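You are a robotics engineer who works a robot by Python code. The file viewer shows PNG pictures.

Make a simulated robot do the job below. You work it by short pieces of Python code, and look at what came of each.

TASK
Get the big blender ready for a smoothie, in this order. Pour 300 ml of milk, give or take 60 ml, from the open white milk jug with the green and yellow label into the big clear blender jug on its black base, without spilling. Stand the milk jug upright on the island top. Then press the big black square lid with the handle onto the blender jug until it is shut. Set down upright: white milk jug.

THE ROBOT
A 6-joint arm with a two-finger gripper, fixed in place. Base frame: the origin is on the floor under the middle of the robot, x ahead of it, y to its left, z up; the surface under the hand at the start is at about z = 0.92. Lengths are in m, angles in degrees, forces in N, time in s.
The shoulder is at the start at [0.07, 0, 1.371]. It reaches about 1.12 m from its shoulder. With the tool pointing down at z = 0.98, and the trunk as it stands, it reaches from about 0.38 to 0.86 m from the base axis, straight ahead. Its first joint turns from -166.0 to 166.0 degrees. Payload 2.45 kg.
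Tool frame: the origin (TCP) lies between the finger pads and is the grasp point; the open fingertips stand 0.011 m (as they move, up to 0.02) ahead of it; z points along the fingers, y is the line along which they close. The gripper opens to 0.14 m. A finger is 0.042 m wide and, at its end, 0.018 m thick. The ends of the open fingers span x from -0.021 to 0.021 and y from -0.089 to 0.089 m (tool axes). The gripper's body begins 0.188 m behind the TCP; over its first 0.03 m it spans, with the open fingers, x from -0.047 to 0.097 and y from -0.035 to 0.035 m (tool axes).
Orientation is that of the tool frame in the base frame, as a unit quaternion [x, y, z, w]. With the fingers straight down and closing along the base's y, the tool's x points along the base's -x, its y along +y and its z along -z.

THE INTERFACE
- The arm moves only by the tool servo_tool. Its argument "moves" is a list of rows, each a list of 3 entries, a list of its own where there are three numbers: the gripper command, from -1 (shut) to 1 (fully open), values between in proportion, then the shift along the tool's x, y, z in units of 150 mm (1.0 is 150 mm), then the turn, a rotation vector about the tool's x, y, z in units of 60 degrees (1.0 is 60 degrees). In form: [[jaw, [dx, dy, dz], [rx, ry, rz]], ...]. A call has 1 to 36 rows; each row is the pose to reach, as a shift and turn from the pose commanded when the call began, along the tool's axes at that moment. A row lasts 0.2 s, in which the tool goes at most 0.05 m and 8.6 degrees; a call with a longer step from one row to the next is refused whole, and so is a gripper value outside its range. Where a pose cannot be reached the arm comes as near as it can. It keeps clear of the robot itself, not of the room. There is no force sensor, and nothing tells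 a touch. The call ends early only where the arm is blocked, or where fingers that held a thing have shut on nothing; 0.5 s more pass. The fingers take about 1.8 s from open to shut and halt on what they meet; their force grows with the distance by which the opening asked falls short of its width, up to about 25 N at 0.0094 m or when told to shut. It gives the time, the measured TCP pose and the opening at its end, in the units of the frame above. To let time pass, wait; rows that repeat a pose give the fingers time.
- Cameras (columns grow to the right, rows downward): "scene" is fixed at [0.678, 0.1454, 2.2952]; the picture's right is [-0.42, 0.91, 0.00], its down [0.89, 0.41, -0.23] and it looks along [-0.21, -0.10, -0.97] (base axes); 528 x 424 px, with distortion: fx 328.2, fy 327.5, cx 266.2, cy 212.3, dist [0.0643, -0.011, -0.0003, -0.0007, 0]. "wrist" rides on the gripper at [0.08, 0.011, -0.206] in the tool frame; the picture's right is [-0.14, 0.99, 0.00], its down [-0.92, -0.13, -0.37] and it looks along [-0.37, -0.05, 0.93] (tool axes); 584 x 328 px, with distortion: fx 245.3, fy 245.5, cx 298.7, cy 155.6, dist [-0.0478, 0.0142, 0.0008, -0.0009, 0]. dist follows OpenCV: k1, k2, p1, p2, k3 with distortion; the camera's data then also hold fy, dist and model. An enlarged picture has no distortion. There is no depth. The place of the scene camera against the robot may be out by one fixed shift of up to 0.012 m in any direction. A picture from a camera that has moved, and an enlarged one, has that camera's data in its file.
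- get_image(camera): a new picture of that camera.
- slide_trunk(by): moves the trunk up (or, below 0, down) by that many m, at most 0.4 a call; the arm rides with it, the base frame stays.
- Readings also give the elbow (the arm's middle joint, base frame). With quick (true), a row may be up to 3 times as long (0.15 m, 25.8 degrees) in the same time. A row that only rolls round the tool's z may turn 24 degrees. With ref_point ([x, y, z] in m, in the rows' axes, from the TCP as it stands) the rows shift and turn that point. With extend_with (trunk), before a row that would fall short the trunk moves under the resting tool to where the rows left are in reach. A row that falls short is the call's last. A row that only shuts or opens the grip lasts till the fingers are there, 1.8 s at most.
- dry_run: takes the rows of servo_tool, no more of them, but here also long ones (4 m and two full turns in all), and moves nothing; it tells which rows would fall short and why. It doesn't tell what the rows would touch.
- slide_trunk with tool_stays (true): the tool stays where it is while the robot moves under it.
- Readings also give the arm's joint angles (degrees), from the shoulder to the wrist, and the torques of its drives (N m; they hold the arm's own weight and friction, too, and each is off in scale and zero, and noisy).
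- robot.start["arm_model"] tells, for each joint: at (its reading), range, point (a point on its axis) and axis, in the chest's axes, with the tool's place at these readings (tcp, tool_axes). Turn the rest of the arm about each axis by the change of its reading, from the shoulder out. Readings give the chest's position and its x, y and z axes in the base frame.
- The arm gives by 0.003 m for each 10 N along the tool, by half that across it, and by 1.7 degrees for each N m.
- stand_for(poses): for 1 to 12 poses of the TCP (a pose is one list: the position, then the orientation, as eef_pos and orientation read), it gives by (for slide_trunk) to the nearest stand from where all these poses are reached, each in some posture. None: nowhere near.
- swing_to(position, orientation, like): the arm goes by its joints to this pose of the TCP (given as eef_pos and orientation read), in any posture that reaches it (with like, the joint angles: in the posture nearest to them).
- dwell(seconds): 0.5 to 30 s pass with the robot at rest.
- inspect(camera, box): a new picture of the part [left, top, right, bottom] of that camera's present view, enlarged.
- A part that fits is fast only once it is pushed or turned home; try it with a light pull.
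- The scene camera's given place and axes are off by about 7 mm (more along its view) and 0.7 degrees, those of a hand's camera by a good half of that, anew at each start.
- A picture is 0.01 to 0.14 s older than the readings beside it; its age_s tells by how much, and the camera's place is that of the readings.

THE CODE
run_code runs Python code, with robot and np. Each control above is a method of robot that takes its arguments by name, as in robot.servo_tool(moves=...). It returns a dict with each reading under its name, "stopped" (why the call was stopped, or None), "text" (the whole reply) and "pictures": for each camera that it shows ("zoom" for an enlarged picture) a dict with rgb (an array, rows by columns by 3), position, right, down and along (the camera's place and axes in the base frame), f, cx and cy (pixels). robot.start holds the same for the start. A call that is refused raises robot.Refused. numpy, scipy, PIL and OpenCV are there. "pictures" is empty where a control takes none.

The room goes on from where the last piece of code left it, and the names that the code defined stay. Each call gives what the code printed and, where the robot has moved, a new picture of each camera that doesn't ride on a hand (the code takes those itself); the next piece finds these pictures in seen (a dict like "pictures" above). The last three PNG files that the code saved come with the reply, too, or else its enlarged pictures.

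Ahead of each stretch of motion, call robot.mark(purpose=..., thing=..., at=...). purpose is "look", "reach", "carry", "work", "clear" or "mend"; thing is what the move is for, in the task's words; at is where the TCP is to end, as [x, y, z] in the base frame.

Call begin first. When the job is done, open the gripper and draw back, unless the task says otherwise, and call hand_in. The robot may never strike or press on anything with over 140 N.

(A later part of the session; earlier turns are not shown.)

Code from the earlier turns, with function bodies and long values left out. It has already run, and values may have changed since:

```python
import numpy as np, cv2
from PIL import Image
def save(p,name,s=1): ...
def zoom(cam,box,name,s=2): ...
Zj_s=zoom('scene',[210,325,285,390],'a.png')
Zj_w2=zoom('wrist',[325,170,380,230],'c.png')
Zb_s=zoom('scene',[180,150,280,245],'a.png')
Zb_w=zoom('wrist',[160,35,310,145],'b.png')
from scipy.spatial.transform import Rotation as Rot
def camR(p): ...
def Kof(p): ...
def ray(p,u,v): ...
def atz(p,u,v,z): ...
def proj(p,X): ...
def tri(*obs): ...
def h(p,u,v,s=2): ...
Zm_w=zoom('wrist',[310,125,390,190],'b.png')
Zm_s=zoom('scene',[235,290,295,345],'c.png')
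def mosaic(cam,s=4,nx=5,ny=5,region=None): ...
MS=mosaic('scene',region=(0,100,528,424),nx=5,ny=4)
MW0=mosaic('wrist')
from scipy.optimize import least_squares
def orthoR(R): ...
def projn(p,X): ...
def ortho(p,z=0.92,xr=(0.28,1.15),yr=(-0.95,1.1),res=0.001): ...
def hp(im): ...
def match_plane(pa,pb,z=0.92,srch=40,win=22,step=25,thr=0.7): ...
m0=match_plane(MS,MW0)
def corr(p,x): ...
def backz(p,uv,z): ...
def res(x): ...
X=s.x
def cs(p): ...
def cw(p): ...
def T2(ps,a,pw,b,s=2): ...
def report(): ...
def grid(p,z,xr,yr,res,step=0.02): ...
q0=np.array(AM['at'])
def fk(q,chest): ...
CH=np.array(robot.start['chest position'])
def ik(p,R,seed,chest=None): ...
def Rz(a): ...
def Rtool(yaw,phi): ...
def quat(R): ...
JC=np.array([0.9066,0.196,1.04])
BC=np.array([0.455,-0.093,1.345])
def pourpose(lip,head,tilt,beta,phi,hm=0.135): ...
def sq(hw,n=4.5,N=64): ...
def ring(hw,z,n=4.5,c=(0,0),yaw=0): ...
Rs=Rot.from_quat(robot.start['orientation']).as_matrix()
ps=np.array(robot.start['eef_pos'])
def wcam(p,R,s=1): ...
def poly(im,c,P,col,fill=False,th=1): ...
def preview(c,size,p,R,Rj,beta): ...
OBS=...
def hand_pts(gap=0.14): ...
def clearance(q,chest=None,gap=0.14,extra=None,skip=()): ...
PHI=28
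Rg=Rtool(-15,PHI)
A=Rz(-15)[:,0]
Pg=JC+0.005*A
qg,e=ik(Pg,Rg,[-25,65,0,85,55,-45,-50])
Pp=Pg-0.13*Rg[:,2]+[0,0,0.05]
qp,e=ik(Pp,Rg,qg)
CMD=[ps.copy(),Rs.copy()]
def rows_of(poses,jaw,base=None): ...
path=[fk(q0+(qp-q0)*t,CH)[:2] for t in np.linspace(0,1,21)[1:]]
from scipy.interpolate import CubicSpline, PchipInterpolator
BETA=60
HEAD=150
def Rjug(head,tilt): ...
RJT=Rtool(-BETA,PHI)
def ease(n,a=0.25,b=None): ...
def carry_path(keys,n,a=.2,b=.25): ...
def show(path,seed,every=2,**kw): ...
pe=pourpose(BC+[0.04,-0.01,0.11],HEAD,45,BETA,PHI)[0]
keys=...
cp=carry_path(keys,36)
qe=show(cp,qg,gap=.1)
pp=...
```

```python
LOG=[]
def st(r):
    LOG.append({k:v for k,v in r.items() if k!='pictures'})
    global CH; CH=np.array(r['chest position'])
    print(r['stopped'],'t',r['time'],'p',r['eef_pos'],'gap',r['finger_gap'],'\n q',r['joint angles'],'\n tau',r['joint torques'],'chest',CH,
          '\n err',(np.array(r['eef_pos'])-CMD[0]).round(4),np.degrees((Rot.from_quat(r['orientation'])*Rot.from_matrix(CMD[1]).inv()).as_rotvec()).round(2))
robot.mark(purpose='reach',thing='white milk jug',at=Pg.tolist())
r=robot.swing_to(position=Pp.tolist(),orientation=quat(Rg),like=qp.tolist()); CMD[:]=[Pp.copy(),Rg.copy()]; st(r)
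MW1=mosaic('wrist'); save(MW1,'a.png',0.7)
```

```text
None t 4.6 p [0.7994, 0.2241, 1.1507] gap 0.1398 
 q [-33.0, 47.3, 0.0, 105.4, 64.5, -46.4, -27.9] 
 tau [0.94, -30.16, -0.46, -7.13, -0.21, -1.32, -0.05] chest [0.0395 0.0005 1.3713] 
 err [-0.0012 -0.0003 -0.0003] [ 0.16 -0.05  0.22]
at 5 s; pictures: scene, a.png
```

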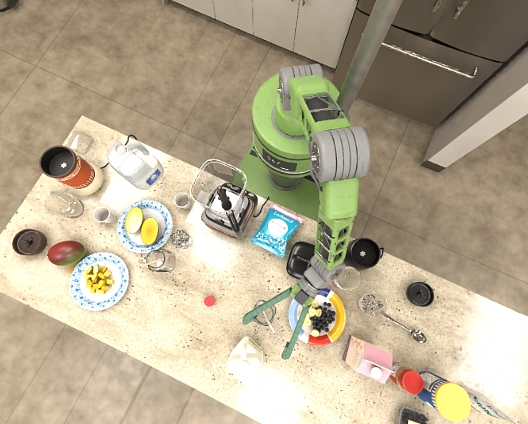

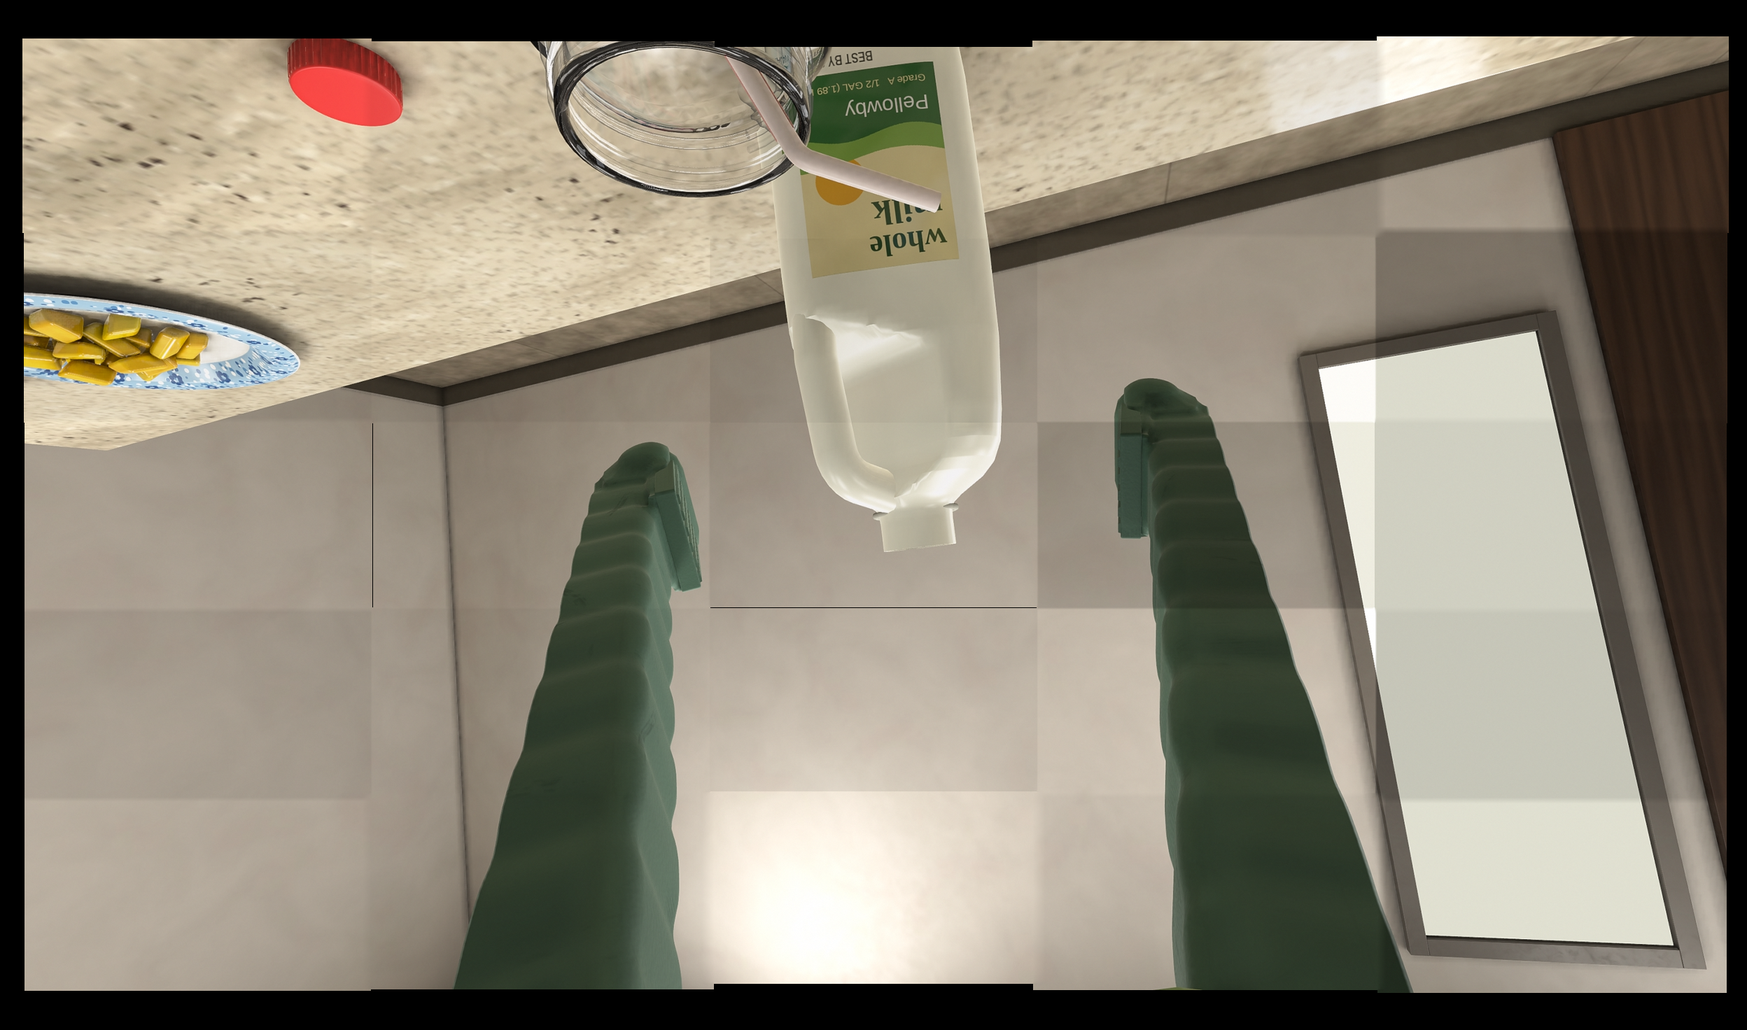

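```python
VIEWS=[(MW0,m0)]
m1=match_plane(cs(MS),cw(MW1),srch=25,thr=0.6); print(len(m1)); print(m1[::max(1,len(m1)//12),4:])
VIEWS.append((MW1,m1))
PTS=[[(-1,)+h(Zj_s,478,553),(0,)+h(Zj_w2,663,572),(1,)+h(MW1,920,547,.7)],
     [(-1,)+h(Zj_s,532,222),(0,)+h(Zj_w2,515,209),(1,)+h(MW1,812,278,.7)],
     [(-1,)+h(Zj_s,716,390),(0,)+h(Zj_w2,707,234),(1,)+h(MW1,959,258,.7)],
     [(-1,)+h(Zm_s,673,665),(0,)+h(Zm_w,760,475),(1,)+h(MW1,939,203,.7)]]
def vcorr(p,x,i): return corr(p,x[:6]) if i<0 else corr(corr(p,x[6:12]),x[13+6*i:19+6*i])
def bundle():
    global X
    n=len(VIEWS)
    def res(x):
        E=[]
        for i,(M,m) in enumerate(VIEWS):
            if len(m)==0: continue
            P=backz(corr(MS,x[:6]),m[:,:2],x[12]); c=vcorr(M,x,i); uv,d=projn(c,P)
            E.append(((uv-m[:,2:4])*(d/c['f'])[:,None]).ravel()/0.0004)
        for obs in PTS:
            rs=[ray(vcorr(p,x,i),u,v) for i,p,u,v in obs]; Ms=[np.eye(3)-np.outer(d,d) for o,d in rs]
            P=np.linalg.solve(sum(Ms),sum(M@o for M,(o,d) in zip(Ms,rs)))
            E+=[M@(P-o)/0.0006 for M,(o,d) in zip(Ms,rs)]
        e=np.concatenate(E); e=np.sign(e)*np.sqrt(4*np.log1p(e**2/4))
        v=x[13:].reshape(-1,6)
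        return np.r_[e,x[:3]/0.01,x[3:6]/np.radians(.6),x[6:9]/0.003,x[9:12]/np.radians(.35),(x[12]-0.92)/0.004,v[:,:3].ravel()/0.0005,v[:,3:].ravel()/np.radians(.08)]
    x0=np.zeros(13+6*n); x0[:len(X)]=X
    s=least_squares(res,x0,x_scale=1e-3); X=s.x; sd=np.sqrt(np.diag(np.linalg.inv(s.jac.T@s.jac)))
    print('scene',X[:3],np.degrees(X[3:6]),'wrist',X[6:9],np.degrees(X[9:12]),'z',X[12]); print('sd',sd[:3],sd[6:9],sd[12]); print(X[13:].reshape(-1,6)); print(np.percentile(abs(s.fun),[50,90,99]))
bundle()
for obs in PTS: print(tri(*[(vcorr(p,X,i),u,v) for i,p,u,v in obs]))
def planeview(c,o,eu,ev,ur,vr,res,step=0.01):
    us=np.arange(*ur,res);vs=np.arange(vr[1],vr[0],-res);U,V=np.meshgrid(us,vs)
    P=np.array(o)+U.reshape(-1,1)*np.array(eu)+V.reshape(-1,1)*np.array(ev); uv=projn(c,P)[0].reshape(*U.shape,2).astype(np.float32)
    im=cv2.remap(c['rgb'],uv[...,0],uv[...,1],cv2.INTER_CUBIC)
    if step:
        for k,u in enumerate(np.arange(np.ceil(ur[0]/step)*step,ur[1],step)):
            cc=int(round((u-ur[0])/res)); im[::4,cc:cc+1]=(255,0,0)
            if k%2==0: cv2.putText(im,'%.2f'%u,(cc,12),0,.35,(0,0,255))
        for v in np.arange(np.ceil(vr[0]/step)*step,vr[1],step):
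            rr=int(round((vr[1]-v)/res)); im[rr:rr+1,::4]=(255,0,0); cv2.putText(im,'%.2f'%v,(0,rr),0,.35,(0,0,255))
    return im
Image.fromarray(planeview(vcorr(MW1,X,1),[JC[0],JC[1],0],-Rz(-15)[:,1],[0,0,1],(-.09,.09),(.92,1.2),0.0003)).save('a.png')
Zg=zoom('scene',[225,255,345,385],'b.png')
ZB0=zoom('scene',[188,160,266,236],'c.png')
```

```text
174
[[ 0.777  -0.153   0.001   0.0066  0.6994]
 [ 0.827  -0.178   0.0007  0.0069  0.988 ]
 [ 0.852  -0.078   0.0009  0.0053  0.9154]
 [ 0.877  -0.028   0.0011  0.0048  0.993 ]
 [ 0.902  -0.003   0.0013  0.0044  0.7437]
 [ 0.952  -0.303   0.      0.0095  0.9761]
 [ 0.977  -0.653  -0.0021  0.0209  0.9621]
 [ 0.977  -0.028   0.0014  0.0048  0.9768]
 [ 1.002  -0.153   0.0009  0.0062  0.9882]
 [ 1.027  -0.603  -0.0025  0.0186  0.903 ]
 [ 1.027  -0.053   0.0017  0.005   0.9865]
 [ 1.052  -0.428  -0.0012  0.0125  0.8499]
 [ 1.052  -0.078   0.0016  0.0051  0.9757]]
scene [0.0093 0.0021 0.0167] [-0.0597  0.5245 -0.5352] wrist [-0.0012  0.0029 -0.0019] [-0.4946  0.3395 -0.3278] z 0.9226101947001226
sd [0.0026 0.002  0.0023] [0.0028 0.0017 0.0016] 0.0023822291591773675
[[ 0.      0.0001  0.     -0.0009  0.0006  0.0004]
 [-0.     -0.     -0.0001  0.0004 -0.0003 -0.0007]]
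[0.1869 0.7027 2.8004]
(array([0.907 , 0.1995, 1.1742]), [0.0009, 0.0009, 0.0006])
(array([0.8536, 0.1817, 1.0542]), [0.0005, 0.0005, 0.0001])
(array([0.8706, 0.2431, 1.0544]), [0.0003, 0.0004, 0.0002])
(array([0.7872, 0.2529, 1.0726]), [0.0006, 0.0006, 0.0005])
b.png (425, 528, 3) 1092.1 201.7 -141.8
c.png (425, 528, 3) 1834.4 481.9 292.3
at 5 s; pictures: a.png, b.png, c.png
```

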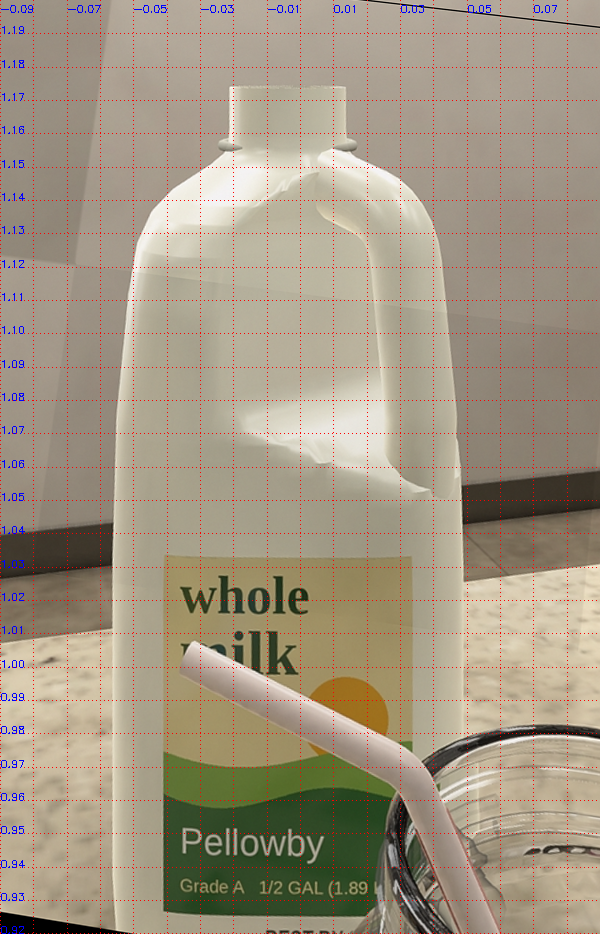

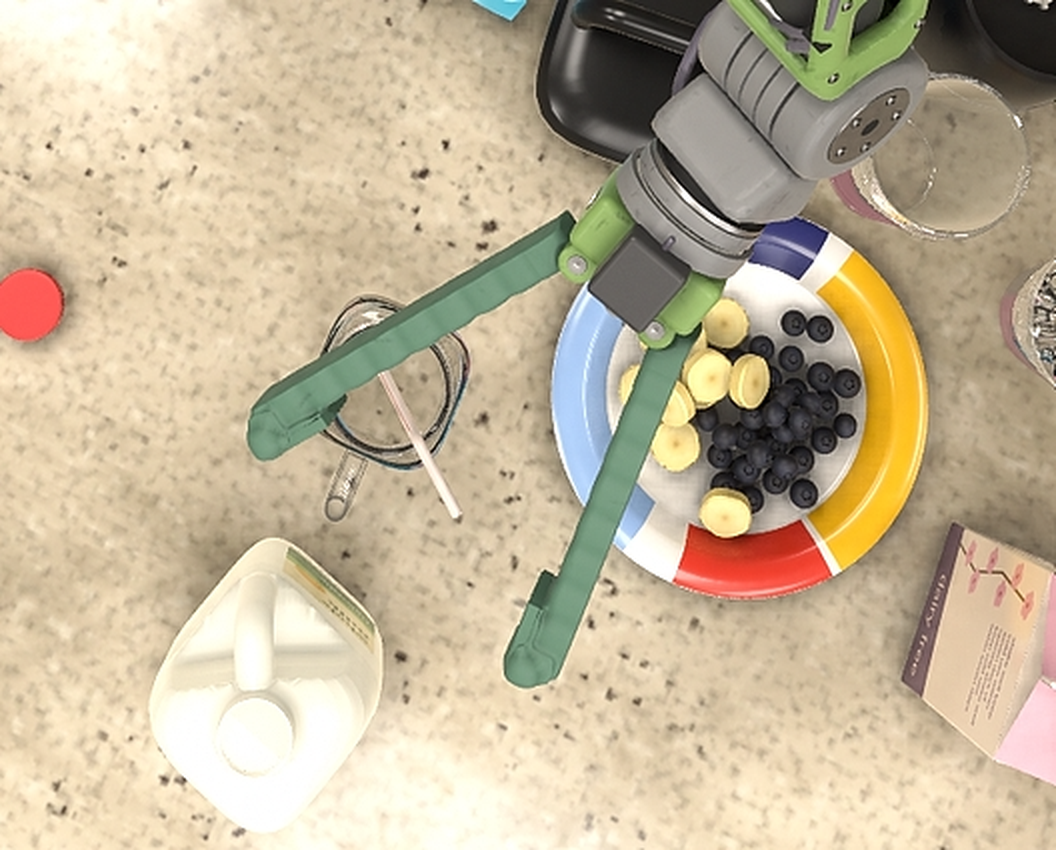

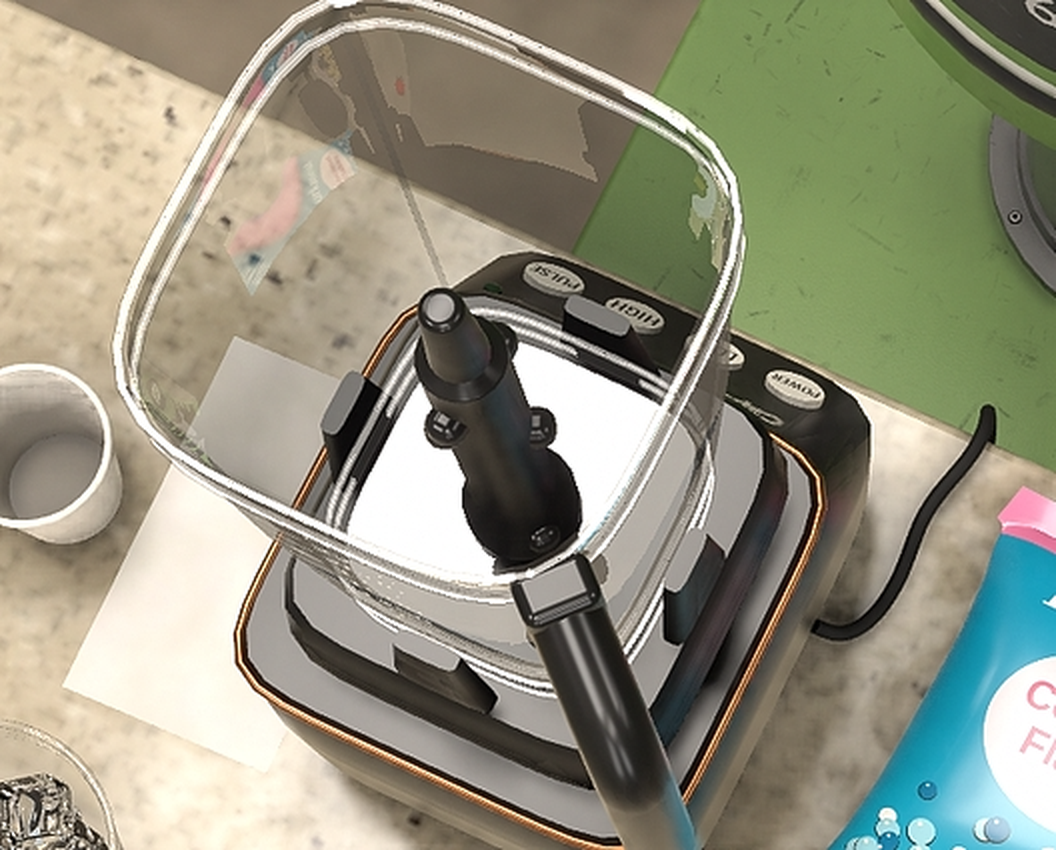

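```python
Zg2=zoom('scene',[235,300,305,365],'b.png')
pm=np.array(r['eef_pos']);Rm=Rot.from_quat(r['orientation']).as_matrix()
Image.fromarray(planeview(cs(Zg2),pm-0.018*Rm[:,0],-Rm[:,1],Rm[:,2],(-.11,.11),(-.08,.03),0.0002)).save('a.png')
Image.fromarray(planeview(cs(Zg),pm-0.018*Rm[:,0],-Rm[:,1],Rm[:,2],(-.12,.12),(-.36,.03),0.0004,0.02)).save('b.png')
Image.fromarray(planeview(cw(MW1),pm+0.018*Rm[:,0],-Rm[:,1],Rm[:,2],(-.11,.11),(-.08,.05),0.0002)).save('c.png')
```

```text
b.png (425, 528, 3) 2192.2 238.5 -584.5
at 5 s; pictures: a.png, b.png, c.png
```

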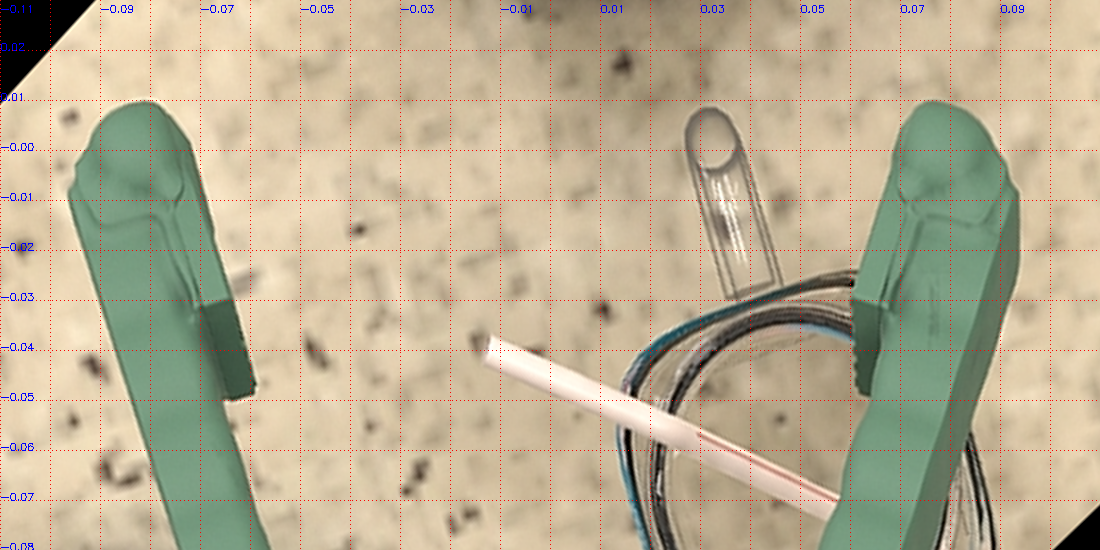

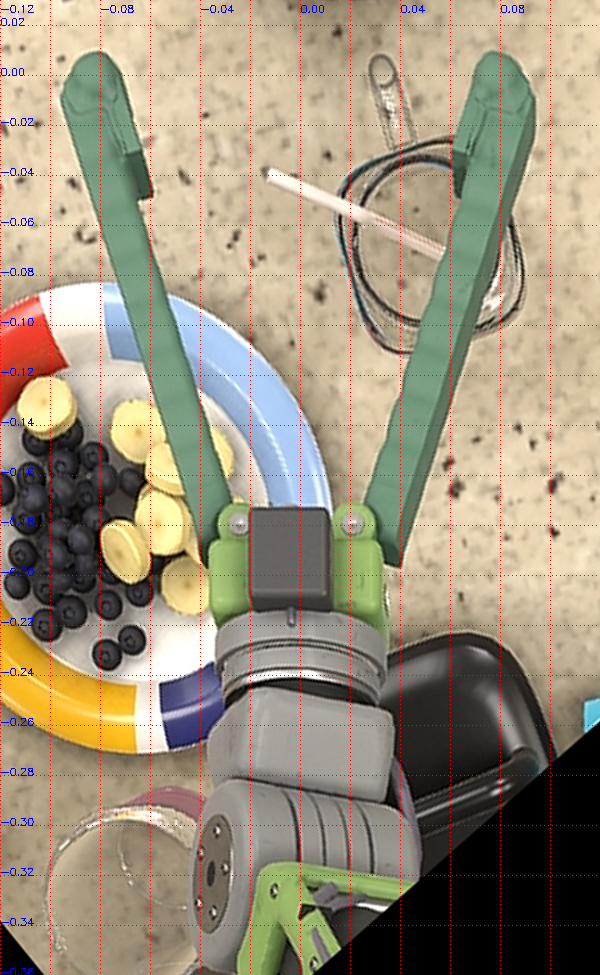

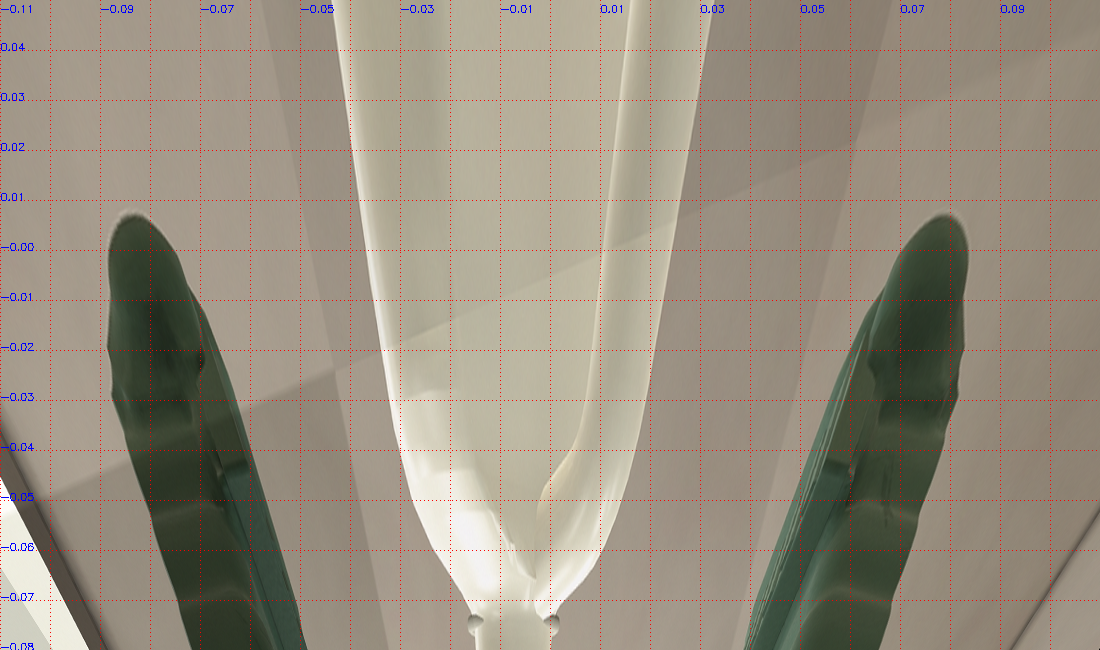

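```python
c=cw(MW1); o=pm+0.018*Rm[:,0]
SYM=[[projn(c,o-u*Rm[:,1]+v*Rm[:,2])[0][0] for u,v in pr] for pr in [((-0.0605,-0.0422),(0.0552,-0.0422)),((-0.0835,0.0075),(0.0787,0.0072))]]
def symres(x):
    c=corr(MW0,x[6:12]); out=[]
    for pr in SYM:
        Q=[]
        for u,v in pr:
            o,d=ray(c,u,v); o=Rs.T@(o-ps); d=Rs.T@d; Q.append(o+d*(0.018-o[0])/d[0])
        out.append((Q[0][1]+Q[1][1])/2/0.0004)
    return np.array(out)
def bundle():
    global X
    n=len(VIEWS)
    def res(x):
        E=[]
        for i,(M,m) in enumerate(VIEWS):
            if len(m)==0: continue
            P=backz(corr(MS,x[:6]),m[:,:2],x[12]); c=vcorr(M,x,i); uv,d=projn(c,P)
            E.append(((uv-m[:,2:4])*(d/c['f'])[:,None]).ravel()/0.0006)
        for obs in PTS:
            rs=[ray(vcorr(p,x,i),u,v) for i,p,u,v in obs]; Ms=[np.eye(3)-np.outer(d,d) for o,d in rs]
            P=np.linalg.solve(sum(Ms),sum(M@o for M,(o,d) in zip(Ms,rs)))
            E+=[M@(P-o)/0.0006 for M,(o,d) in zip(Ms,rs)]
        e=np.concatenate(E); e=np.sign(e)*np.sqrt(4*np.log1p(e**2/4))
        v=x[13:].reshape(-1,6)
        return np.r_[e,symres(x),x[:3]/0.01,x[3:6]/np.radians(.6),x[6:9]/0.003,x[9:12]/np.radians(.35),(x[12]-0.92)/0.002,v[:,:3].ravel()/0.0005,v[:,3:].ravel()/np.radians(.08)]
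    x0=np.zeros(13+6*n); x0[:len(X)]=X
    s=least_squares(res,x0,x_scale=1e-3); X=s.x; sd=np.sqrt(np.diag(np.linalg.inv(s.jac.T@s.jac)))
    print('scene',X[:3],np.degrees(X[3:6]),'wrist',X[6:9],np.degrees(X[9:12]),'z',X[12]); print('sd',sd[:3],sd[6:9],sd[12]); print(X[13:].reshape(-1,6)); print(np.percentile(abs(s.fun),[50,90,99]))
print(symres(X)*.0004); bundle()
for obs in PTS: print(tri(*[(vcorr(p,X,i),u,v) for i,p,u,v in obs]))
print(T2(Zm_s,(512,368),Zm_w,(565,363)))
for uv in [(553,105),(690,197),(812,125),(680,42)]: print(atz(*h(vcorr(MW1,X,1),*uv,.7),1.05))
```

```text
[0.0026 0.0024]
scene [0.0079 0.0003 0.0162] [-0.0509  0.5164 -0.5257] wrist [-0.0036  0.0017 -0.0023] [-0.4996  0.3301 -0.3231] z 0.9206542227319826
sd [0.0012 0.0014 0.0019] [0.0005 0.0013 0.0014] 0.0016472914557041339
[[-0.      0.0001 -0.     -0.0008  0.0006  0.0004]
 [-0.     -0.     -0.0001  0.0003 -0.0003 -0.0007]]
[0.131  0.4973 2.2812]
(array([0.9065, 0.1974, 1.1728]), [0.0009, 0.0009, 0.0006])
(array([0.853 , 0.1796, 1.0525]), [0.0005, 0.0005, 0.0001])
(array([0.8701, 0.2411, 1.0527]), [0.0003, 0.0004, 0.0002])
(array([0.7865, 0.2508, 1.0709]), [0.0006, 0.0006, 0.0004])
(array([0.746 , 0.1918, 1.048 ]), [0.0, 0.0])
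[0.7241 0.1652 1.05  ]
[0.778  0.1699 1.05  ]
[0.7633 0.2215 1.05  ]
[0.7206 0.2066 1.05  ]
at 5 s; pictures: none, as the robot has not moved
```

```python
PHI=32; YAW=-15.5; RJT=Rtool(-BETA,PHI)
JC=np.array([0.9068,0.1974,0]); Rg=Rtool(YAW,PHI); A=Rz(YAW)[:,0]
Pg=JC-0.014*A+[0,0,1.05]+0.031*Rg[:,2]; print(Pg)
OBS['mason']=(0.746,0.1918,0.038,1.05)
from scipy.spatial.transform import Slerp
def bez(P,Rb,n,a=.3,b=.4):
    P=np.array(P);sl=Slerp([0,1],Rot.from_matrix(Rb));out=[]
    for s in ease(n,a,b):
        Q=P.copy()
        while len(Q)>1: Q=Q[:-1]*(1-s)+Q[1:]*s
        out.append((Q[0],sl(min(s,1)).as_matrix()))
    return out
ap=bez([CMD[0],Pg-0.04*Rg[:,2]+[0,0,.012],Pg],[CMD[1],Rg],10)
qg=show(ap,np.array(r['joint angles']),1)
print(clearance(qg,gap=0.1))
print(robot.dry_run(moves=rows_of(ap,1))['text'])
```

```text
[0.9186 0.1941 1.0336]
0 [0.806 0.223 1.145] [-32.  48.   0. 104.  64. -46. -28.] dq 1.3 0 0 [('straw', 0.068), ('mason', 0.073)]
1 [0.822 0.219 1.13 ] [-31.  51.   0. 101.  64. -45. -28.] dq 2.7 0.022 0.4 [('straw', 0.064), ('mason', 0.065)]
2 [0.841 0.214 1.111] [-30.  54.   0.  98.  63. -44. -29.] dq 3.7 0.028 0.5 [('mason', 0.058), ('straw', 0.06)]
3 [0.859 0.21  1.093] [-28.  57.   0.  94.  63. -42. -30.] dq 3.7 0.026 0.5 [('mason', 0.051), ('straw', 0.052)]
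4 [0.876 0.205 1.077] [-27.  59.   0.  90.  63. -41. -31.] dq 3.6 0.023 0.5 [('mason', 0.045), ('straw', 0.046)]
5 [0.89  0.202 1.062] [-26.  62.   0.  87.  63. -40. -33.] dq 3.4 0.021 0.5 [('mason', 0.04), ('straw', 0.04)]
6 [0.902 0.198 1.05 ] [-25.  64.   0.  84.  64. -38. -34.] dq 3.1 0.018 0.5 [('mason', 0.029), ('straw', 0.035)]
7 [0.912 0.196 1.041] [-25.  65.   0.  81.  65. -37. -36.] dq 2.4 0.013 0.4 [('mason', 0.017), ('straw', 0.031)]
8 [0.917 0.195 1.035] [-24.  66.   0.  80.  66. -37. -36.] dq 1.5 0.008 0.3 [('mason', 0.011), ('mason_body', 0.027)]
9 [0.919 0.194 1.034] [-24.  67.   0.  79.  66. -37. -37.] dq 0.5 0.003 0.1 [('mason', 0.009), ('mason_body', 0.026)]
[('mason', 0.009), ('straw', 0.025), ('mason_body', 0.026)]
every row is in reach
at 5 s; pictures: scene
```

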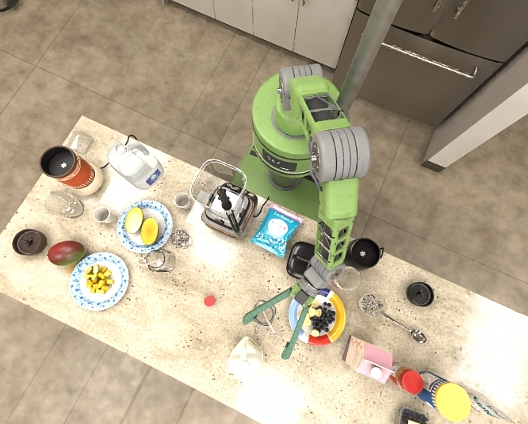

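```python
def go(poses,jaw,**kw):
    r=robot.servo_tool(moves=rows_of(poses,jaw),**kw)
    CMD[:]=[np.array(poses[-1][0]),np.array(poses[-1][1])]; st(r)
    if r['stopped']: print(r['text'])
    return r
r=go(ap,1)
W=robot.get_image(camera='wrist')['pictures']['wrist']; save(W,'a.png',2)
Zg=zoom('scene',[215,280,325,390],'b.png')
```

```text
None t 7.0 p [0.9184, 0.1936, 1.0341] gap 0.1398 
 q [-24.5, 66.6, 0.0, 79.6, 65.7, -36.8, -36.6] 
 tau [1.71, -36.17, -0.38, -7.63, -0.38, -1.0, 0.04] chest [0.0395 0.0002 1.3713] 
 err [-0.0002 -0.0005  0.0005] [-0.02 -0.1  -0.14]
b.png (425, 528, 3) 1296.7 248.9 -267.1
at 7 s; pictures: scene, a.png, b.png
```

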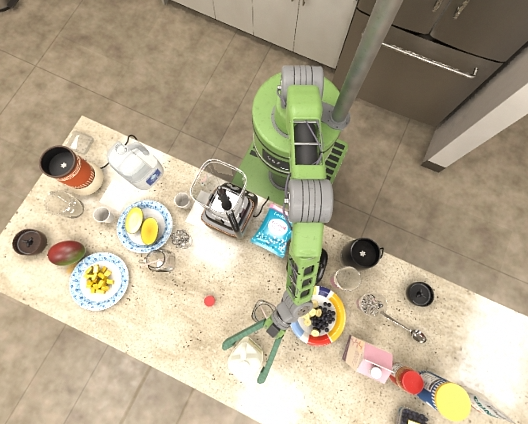

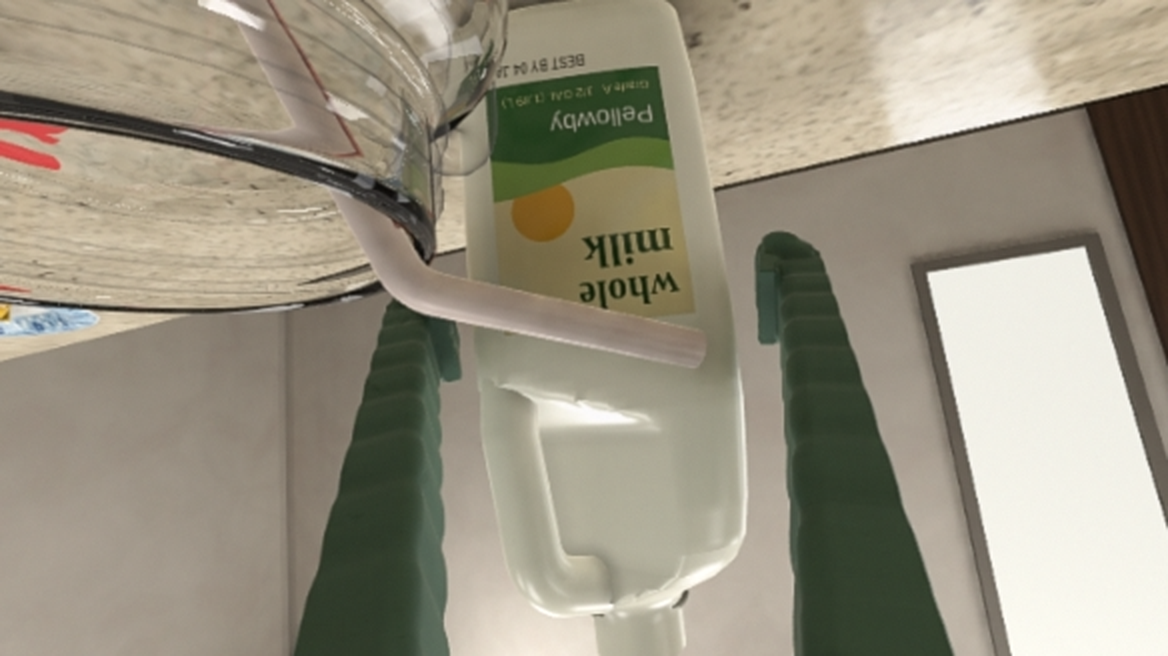

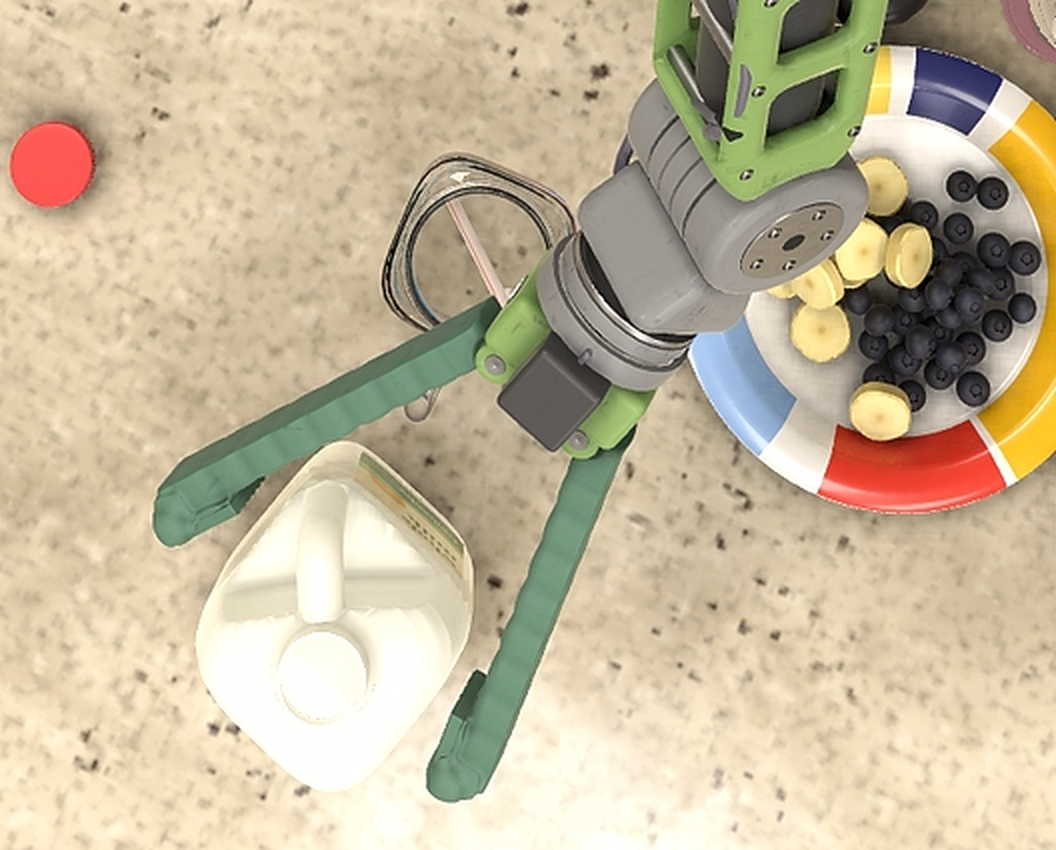

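```python
Wpre=W
r=go([tuple(CMD)],-1)
Wg=robot.get_image(camera='wrist')['pictures']['wrist']; save(Wg,'a.png',2)
Zg=zoom('scene',[215,300,305,390],'b.png')
```

```text
None t 8.7 p [0.9181, 0.1934, 1.0341] gap 0.1054 
 q [-24.5, 66.6, 0.0, 79.7, 65.6, -36.8, -36.5] 
 tau [1.46, -37.0, -0.54, -7.76, -0.35, -0.58, -0.21] chest [0.0395 0.0002 1.3713] 
 err [-0.0005 -0.0007  0.0005] [-0.02 -0.1  -0.14]
b.png (425, 528, 3) 1589.8 293.6 -423.5
at 9 s; pictures: scene, a.png, b.png
```

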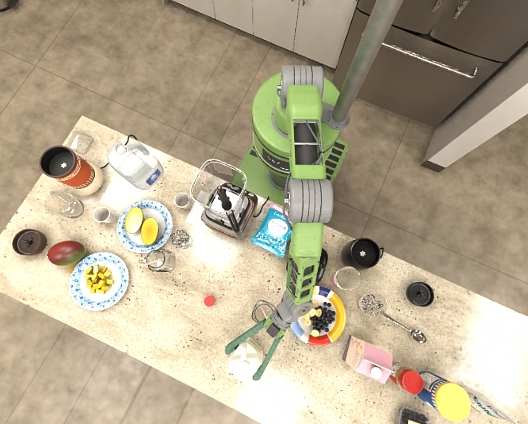

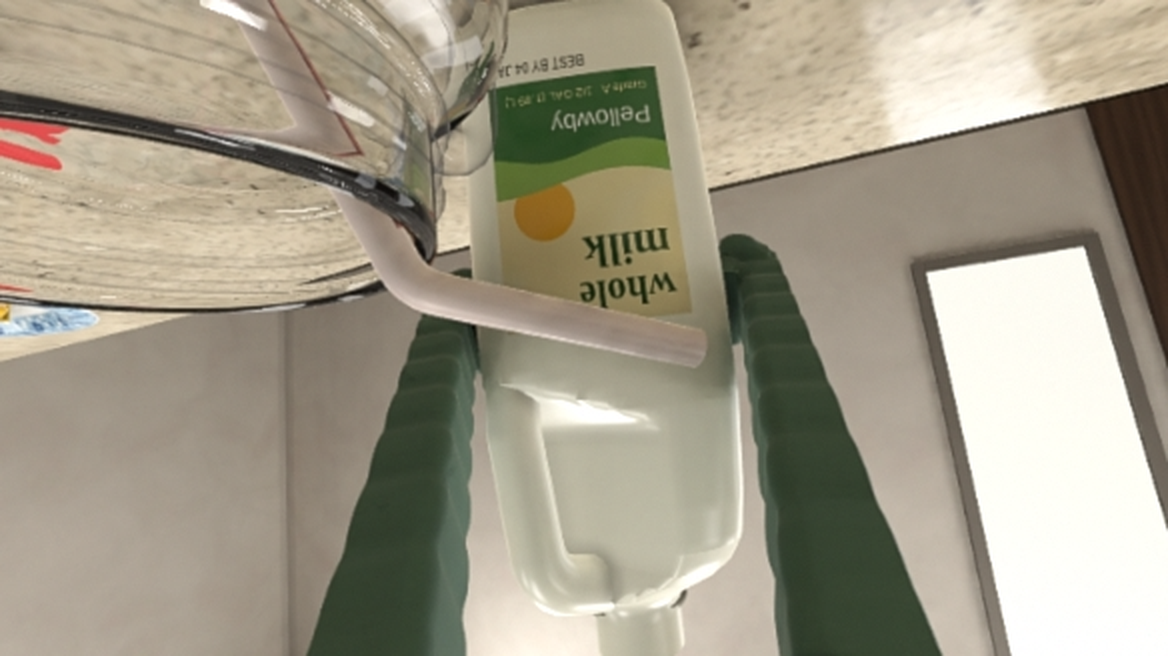

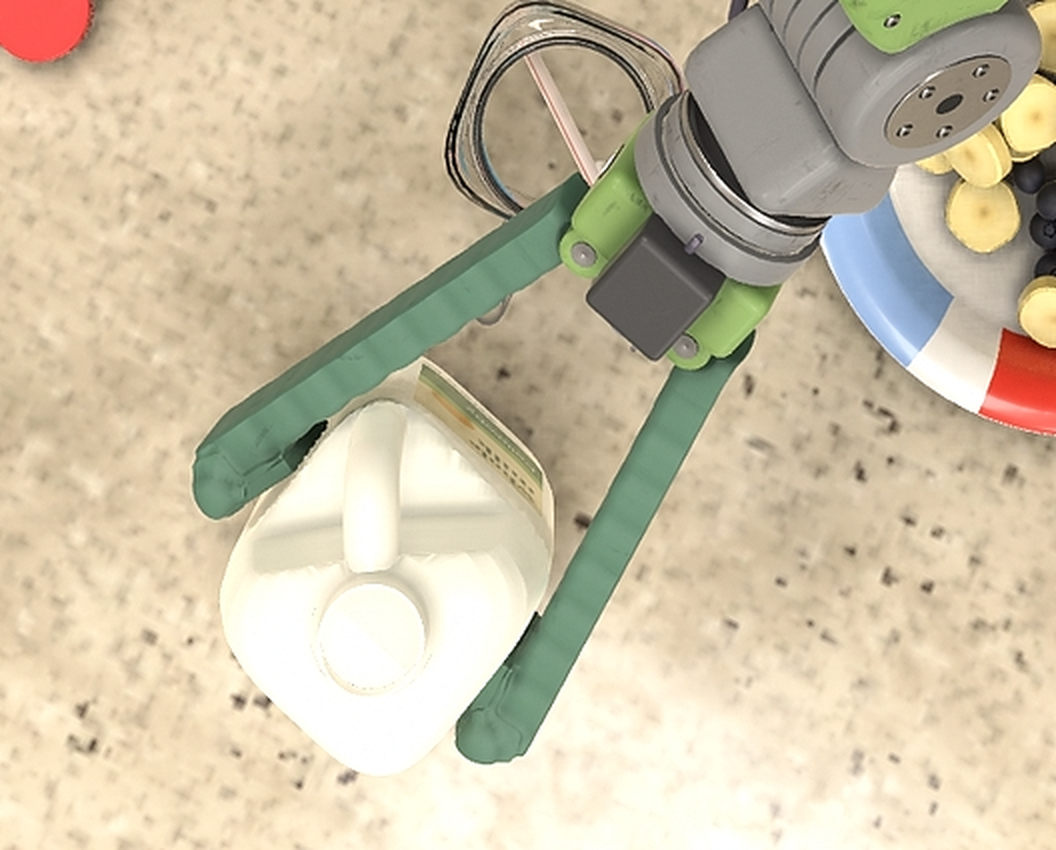

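```python
ZLab0=robot.inspect(camera='wrist',box=[225,0,385,200])['pictures']['zoom']
robot.mark(purpose='carry',thing='white milk jug',at=[0.62,-0.12,1.40])
up=bez([Pg,Pg+[0,0,0.04]],[Rg,Rg],4,.5,.4)
r=go(up,-1)
W=robot.get_image(camera='wrist')['pictures']['wrist']; save(W,'a.png',2)
ZLab1=robot.inspect(camera='wrist',box=[225,0,385,200])['pictures']['zoom']
Image.fromarray(np.vstack([ZLab0['rgb'],ZLab1['rgb']])).save('b.png')
```

```text
None t 10.6 p [0.9191, 0.1935, 1.074] gap 0.1054 
 q [-24.4, 62.0, 0.0, 82.3, 67.8, -36.1, -39.4] 
 tau [0.8, -46.94, -0.19, -13.76, -1.59, -3.6, 0.03] chest [0.0398 0.0014 1.3708] 
 err [ 0.0005 -0.0006  0.0004] [ 0.07 -0.21 -0.08]
at 11 s; pictures: scene, a.png, b.png
```

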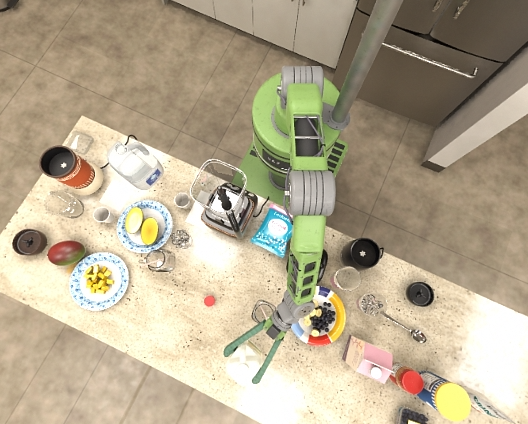

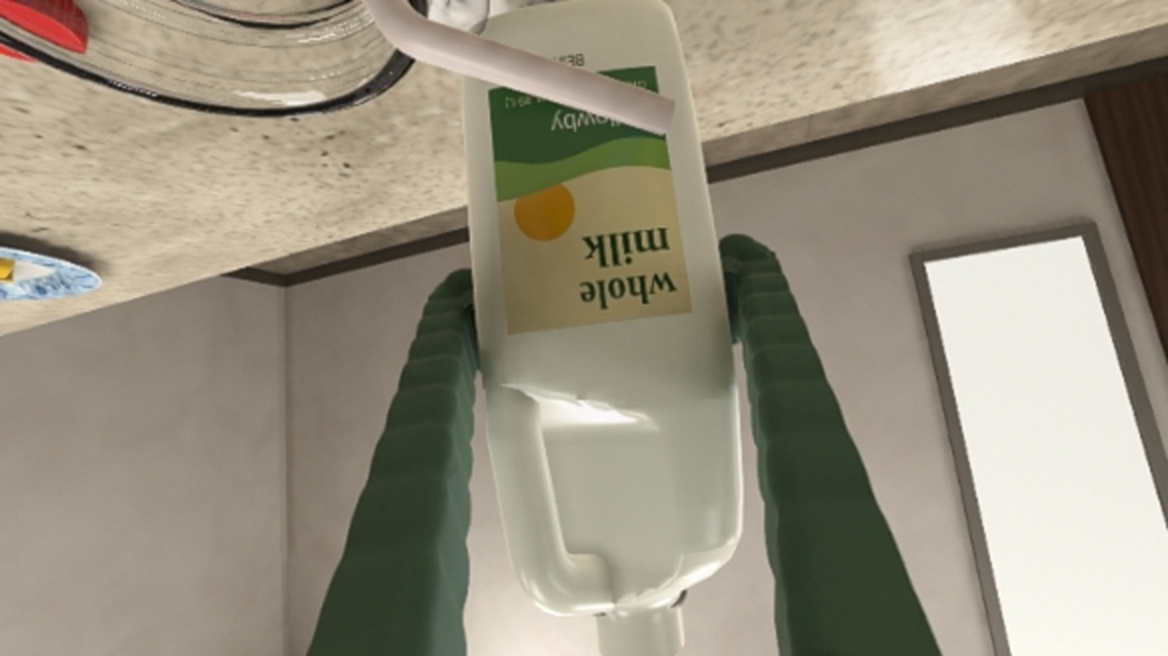

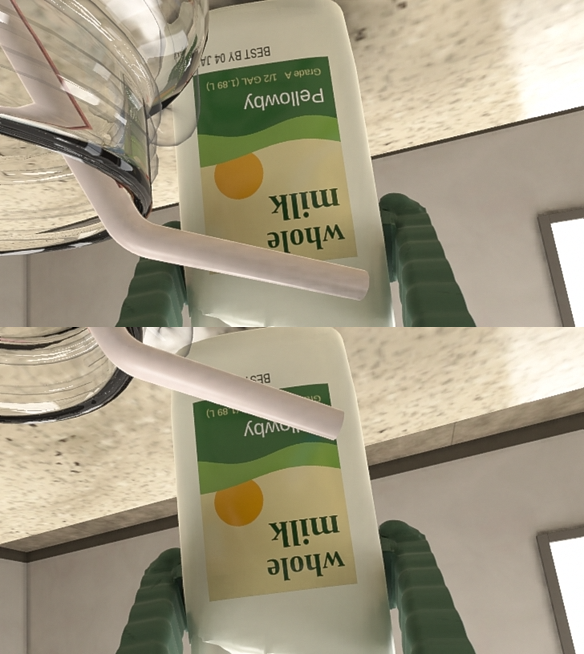

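```python
print('spindle top',T2(Zb_s,(430,335),Zb_w,(502,388))); print('handle top',T2(Zb_s,(522,560),Zb_w,(718,553)))
def jac_g(q,P):
    p,R,pts=fk(q,CH);out=[];loc=R.T@(P-p)
    for i in range(7):
        q2=np.array(q,float);q2[i]+=.01;p2,R2,_=fk(q2,CH);out.append(((p2+R2@loc)-P)[2]/np.radians(.01))
    return np.array(out)
Jg=jac_g(r['joint angles'],JC+[0.003,0,1.04]); print(Jg,(np.array(r['joint torques'])-(np.array(LOG[-2]['joint torques'])+LOG[-3]['joint torques'])/2)/(Jg+1e-9)/9.81)
PH=np.array([0,.004,.012,.14,.16,.20,.21,.22,.228,.234,.252]);PW=np.array([.038,.044,.0485,.0485,.0478,.0455,.0435,.035,.024,.0173,.0173]);PN=np.array([4.5,4.5,4.5,4.5,4.2,3.6,3.2,2.7,2.2,2,2])
g=np.arange(-.0595,.06,.002);gz=np.arange(.002,.252,.002);GX,GY,GZ=[a.ravel() for a in np.meshgrid(g,g,gz)]
w=np.interp(GZ,PH,PW)-.001;n=np.interp(GZ,PH,PN)
insq=(abs(GX)/w)**n+(abs(GY)/w)**n<1
dd=-(GX+GY)/2**.5
models={'sq':insq,'recess':insq&~((dd>.017)&(GZ>.152)),'round':np.hypot(GX,GY)<w}
U=GX*np.cos(np.radians(BETA))+GY*np.sin(np.radians(BETA))
def Vol(m,t,head=0): 
    t=np.radians(t); return (m&((GZ-.252)*np.cos(t)-(U-.0165)*np.sin(t)<head)).sum()*.008
ts=[0,40,50,55,60,65,70,75,80,85,90,95]
print(ts)
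for k,m in models.items(): print(k,[int(Vol(m,t)) for t in ts])
Image.fromarray(np.hstack([grid(cs(ZB0),1.343,(0.36,0.56),(-0.19,0.01),0.0003),grid(vcorr(Zb_w,X,0),1.343,(0.36,0.56),(-0.19,0.01),0.0003)])).save('c.png')
```

```text
spindle top (array([ 0.4552, -0.0956,  1.3253]), [0.0, 0.0])
handle top (array([ 0.5154, -0.0296,  1.3457]), [0.001, 0.001])
[-0.     -0.8459 -0.     -0.4598 -0.0984 -0.2035  0.0009] [2342.0477    1.2478 -805.5451    1.3447    1.2696    1.4075   13.0595]
[0, 40, 50, 55, 60, 65, 70, 75, 80, 85, 90, 95]
sq [1795, 1772, 1731, 1699, 1653, 1588, 1489, 1326, 1082, 799, 517, 278]
recess [1661, 1649, 1639, 1629, 1610, 1568, 1484, 1325, 1082, 799, 517, 278]
round [1522, 1503, 1470, 1444, 1407, 1354, 1273, 1139, 919, 667, 418, 201]
at 11 s; pictures: c.png
```

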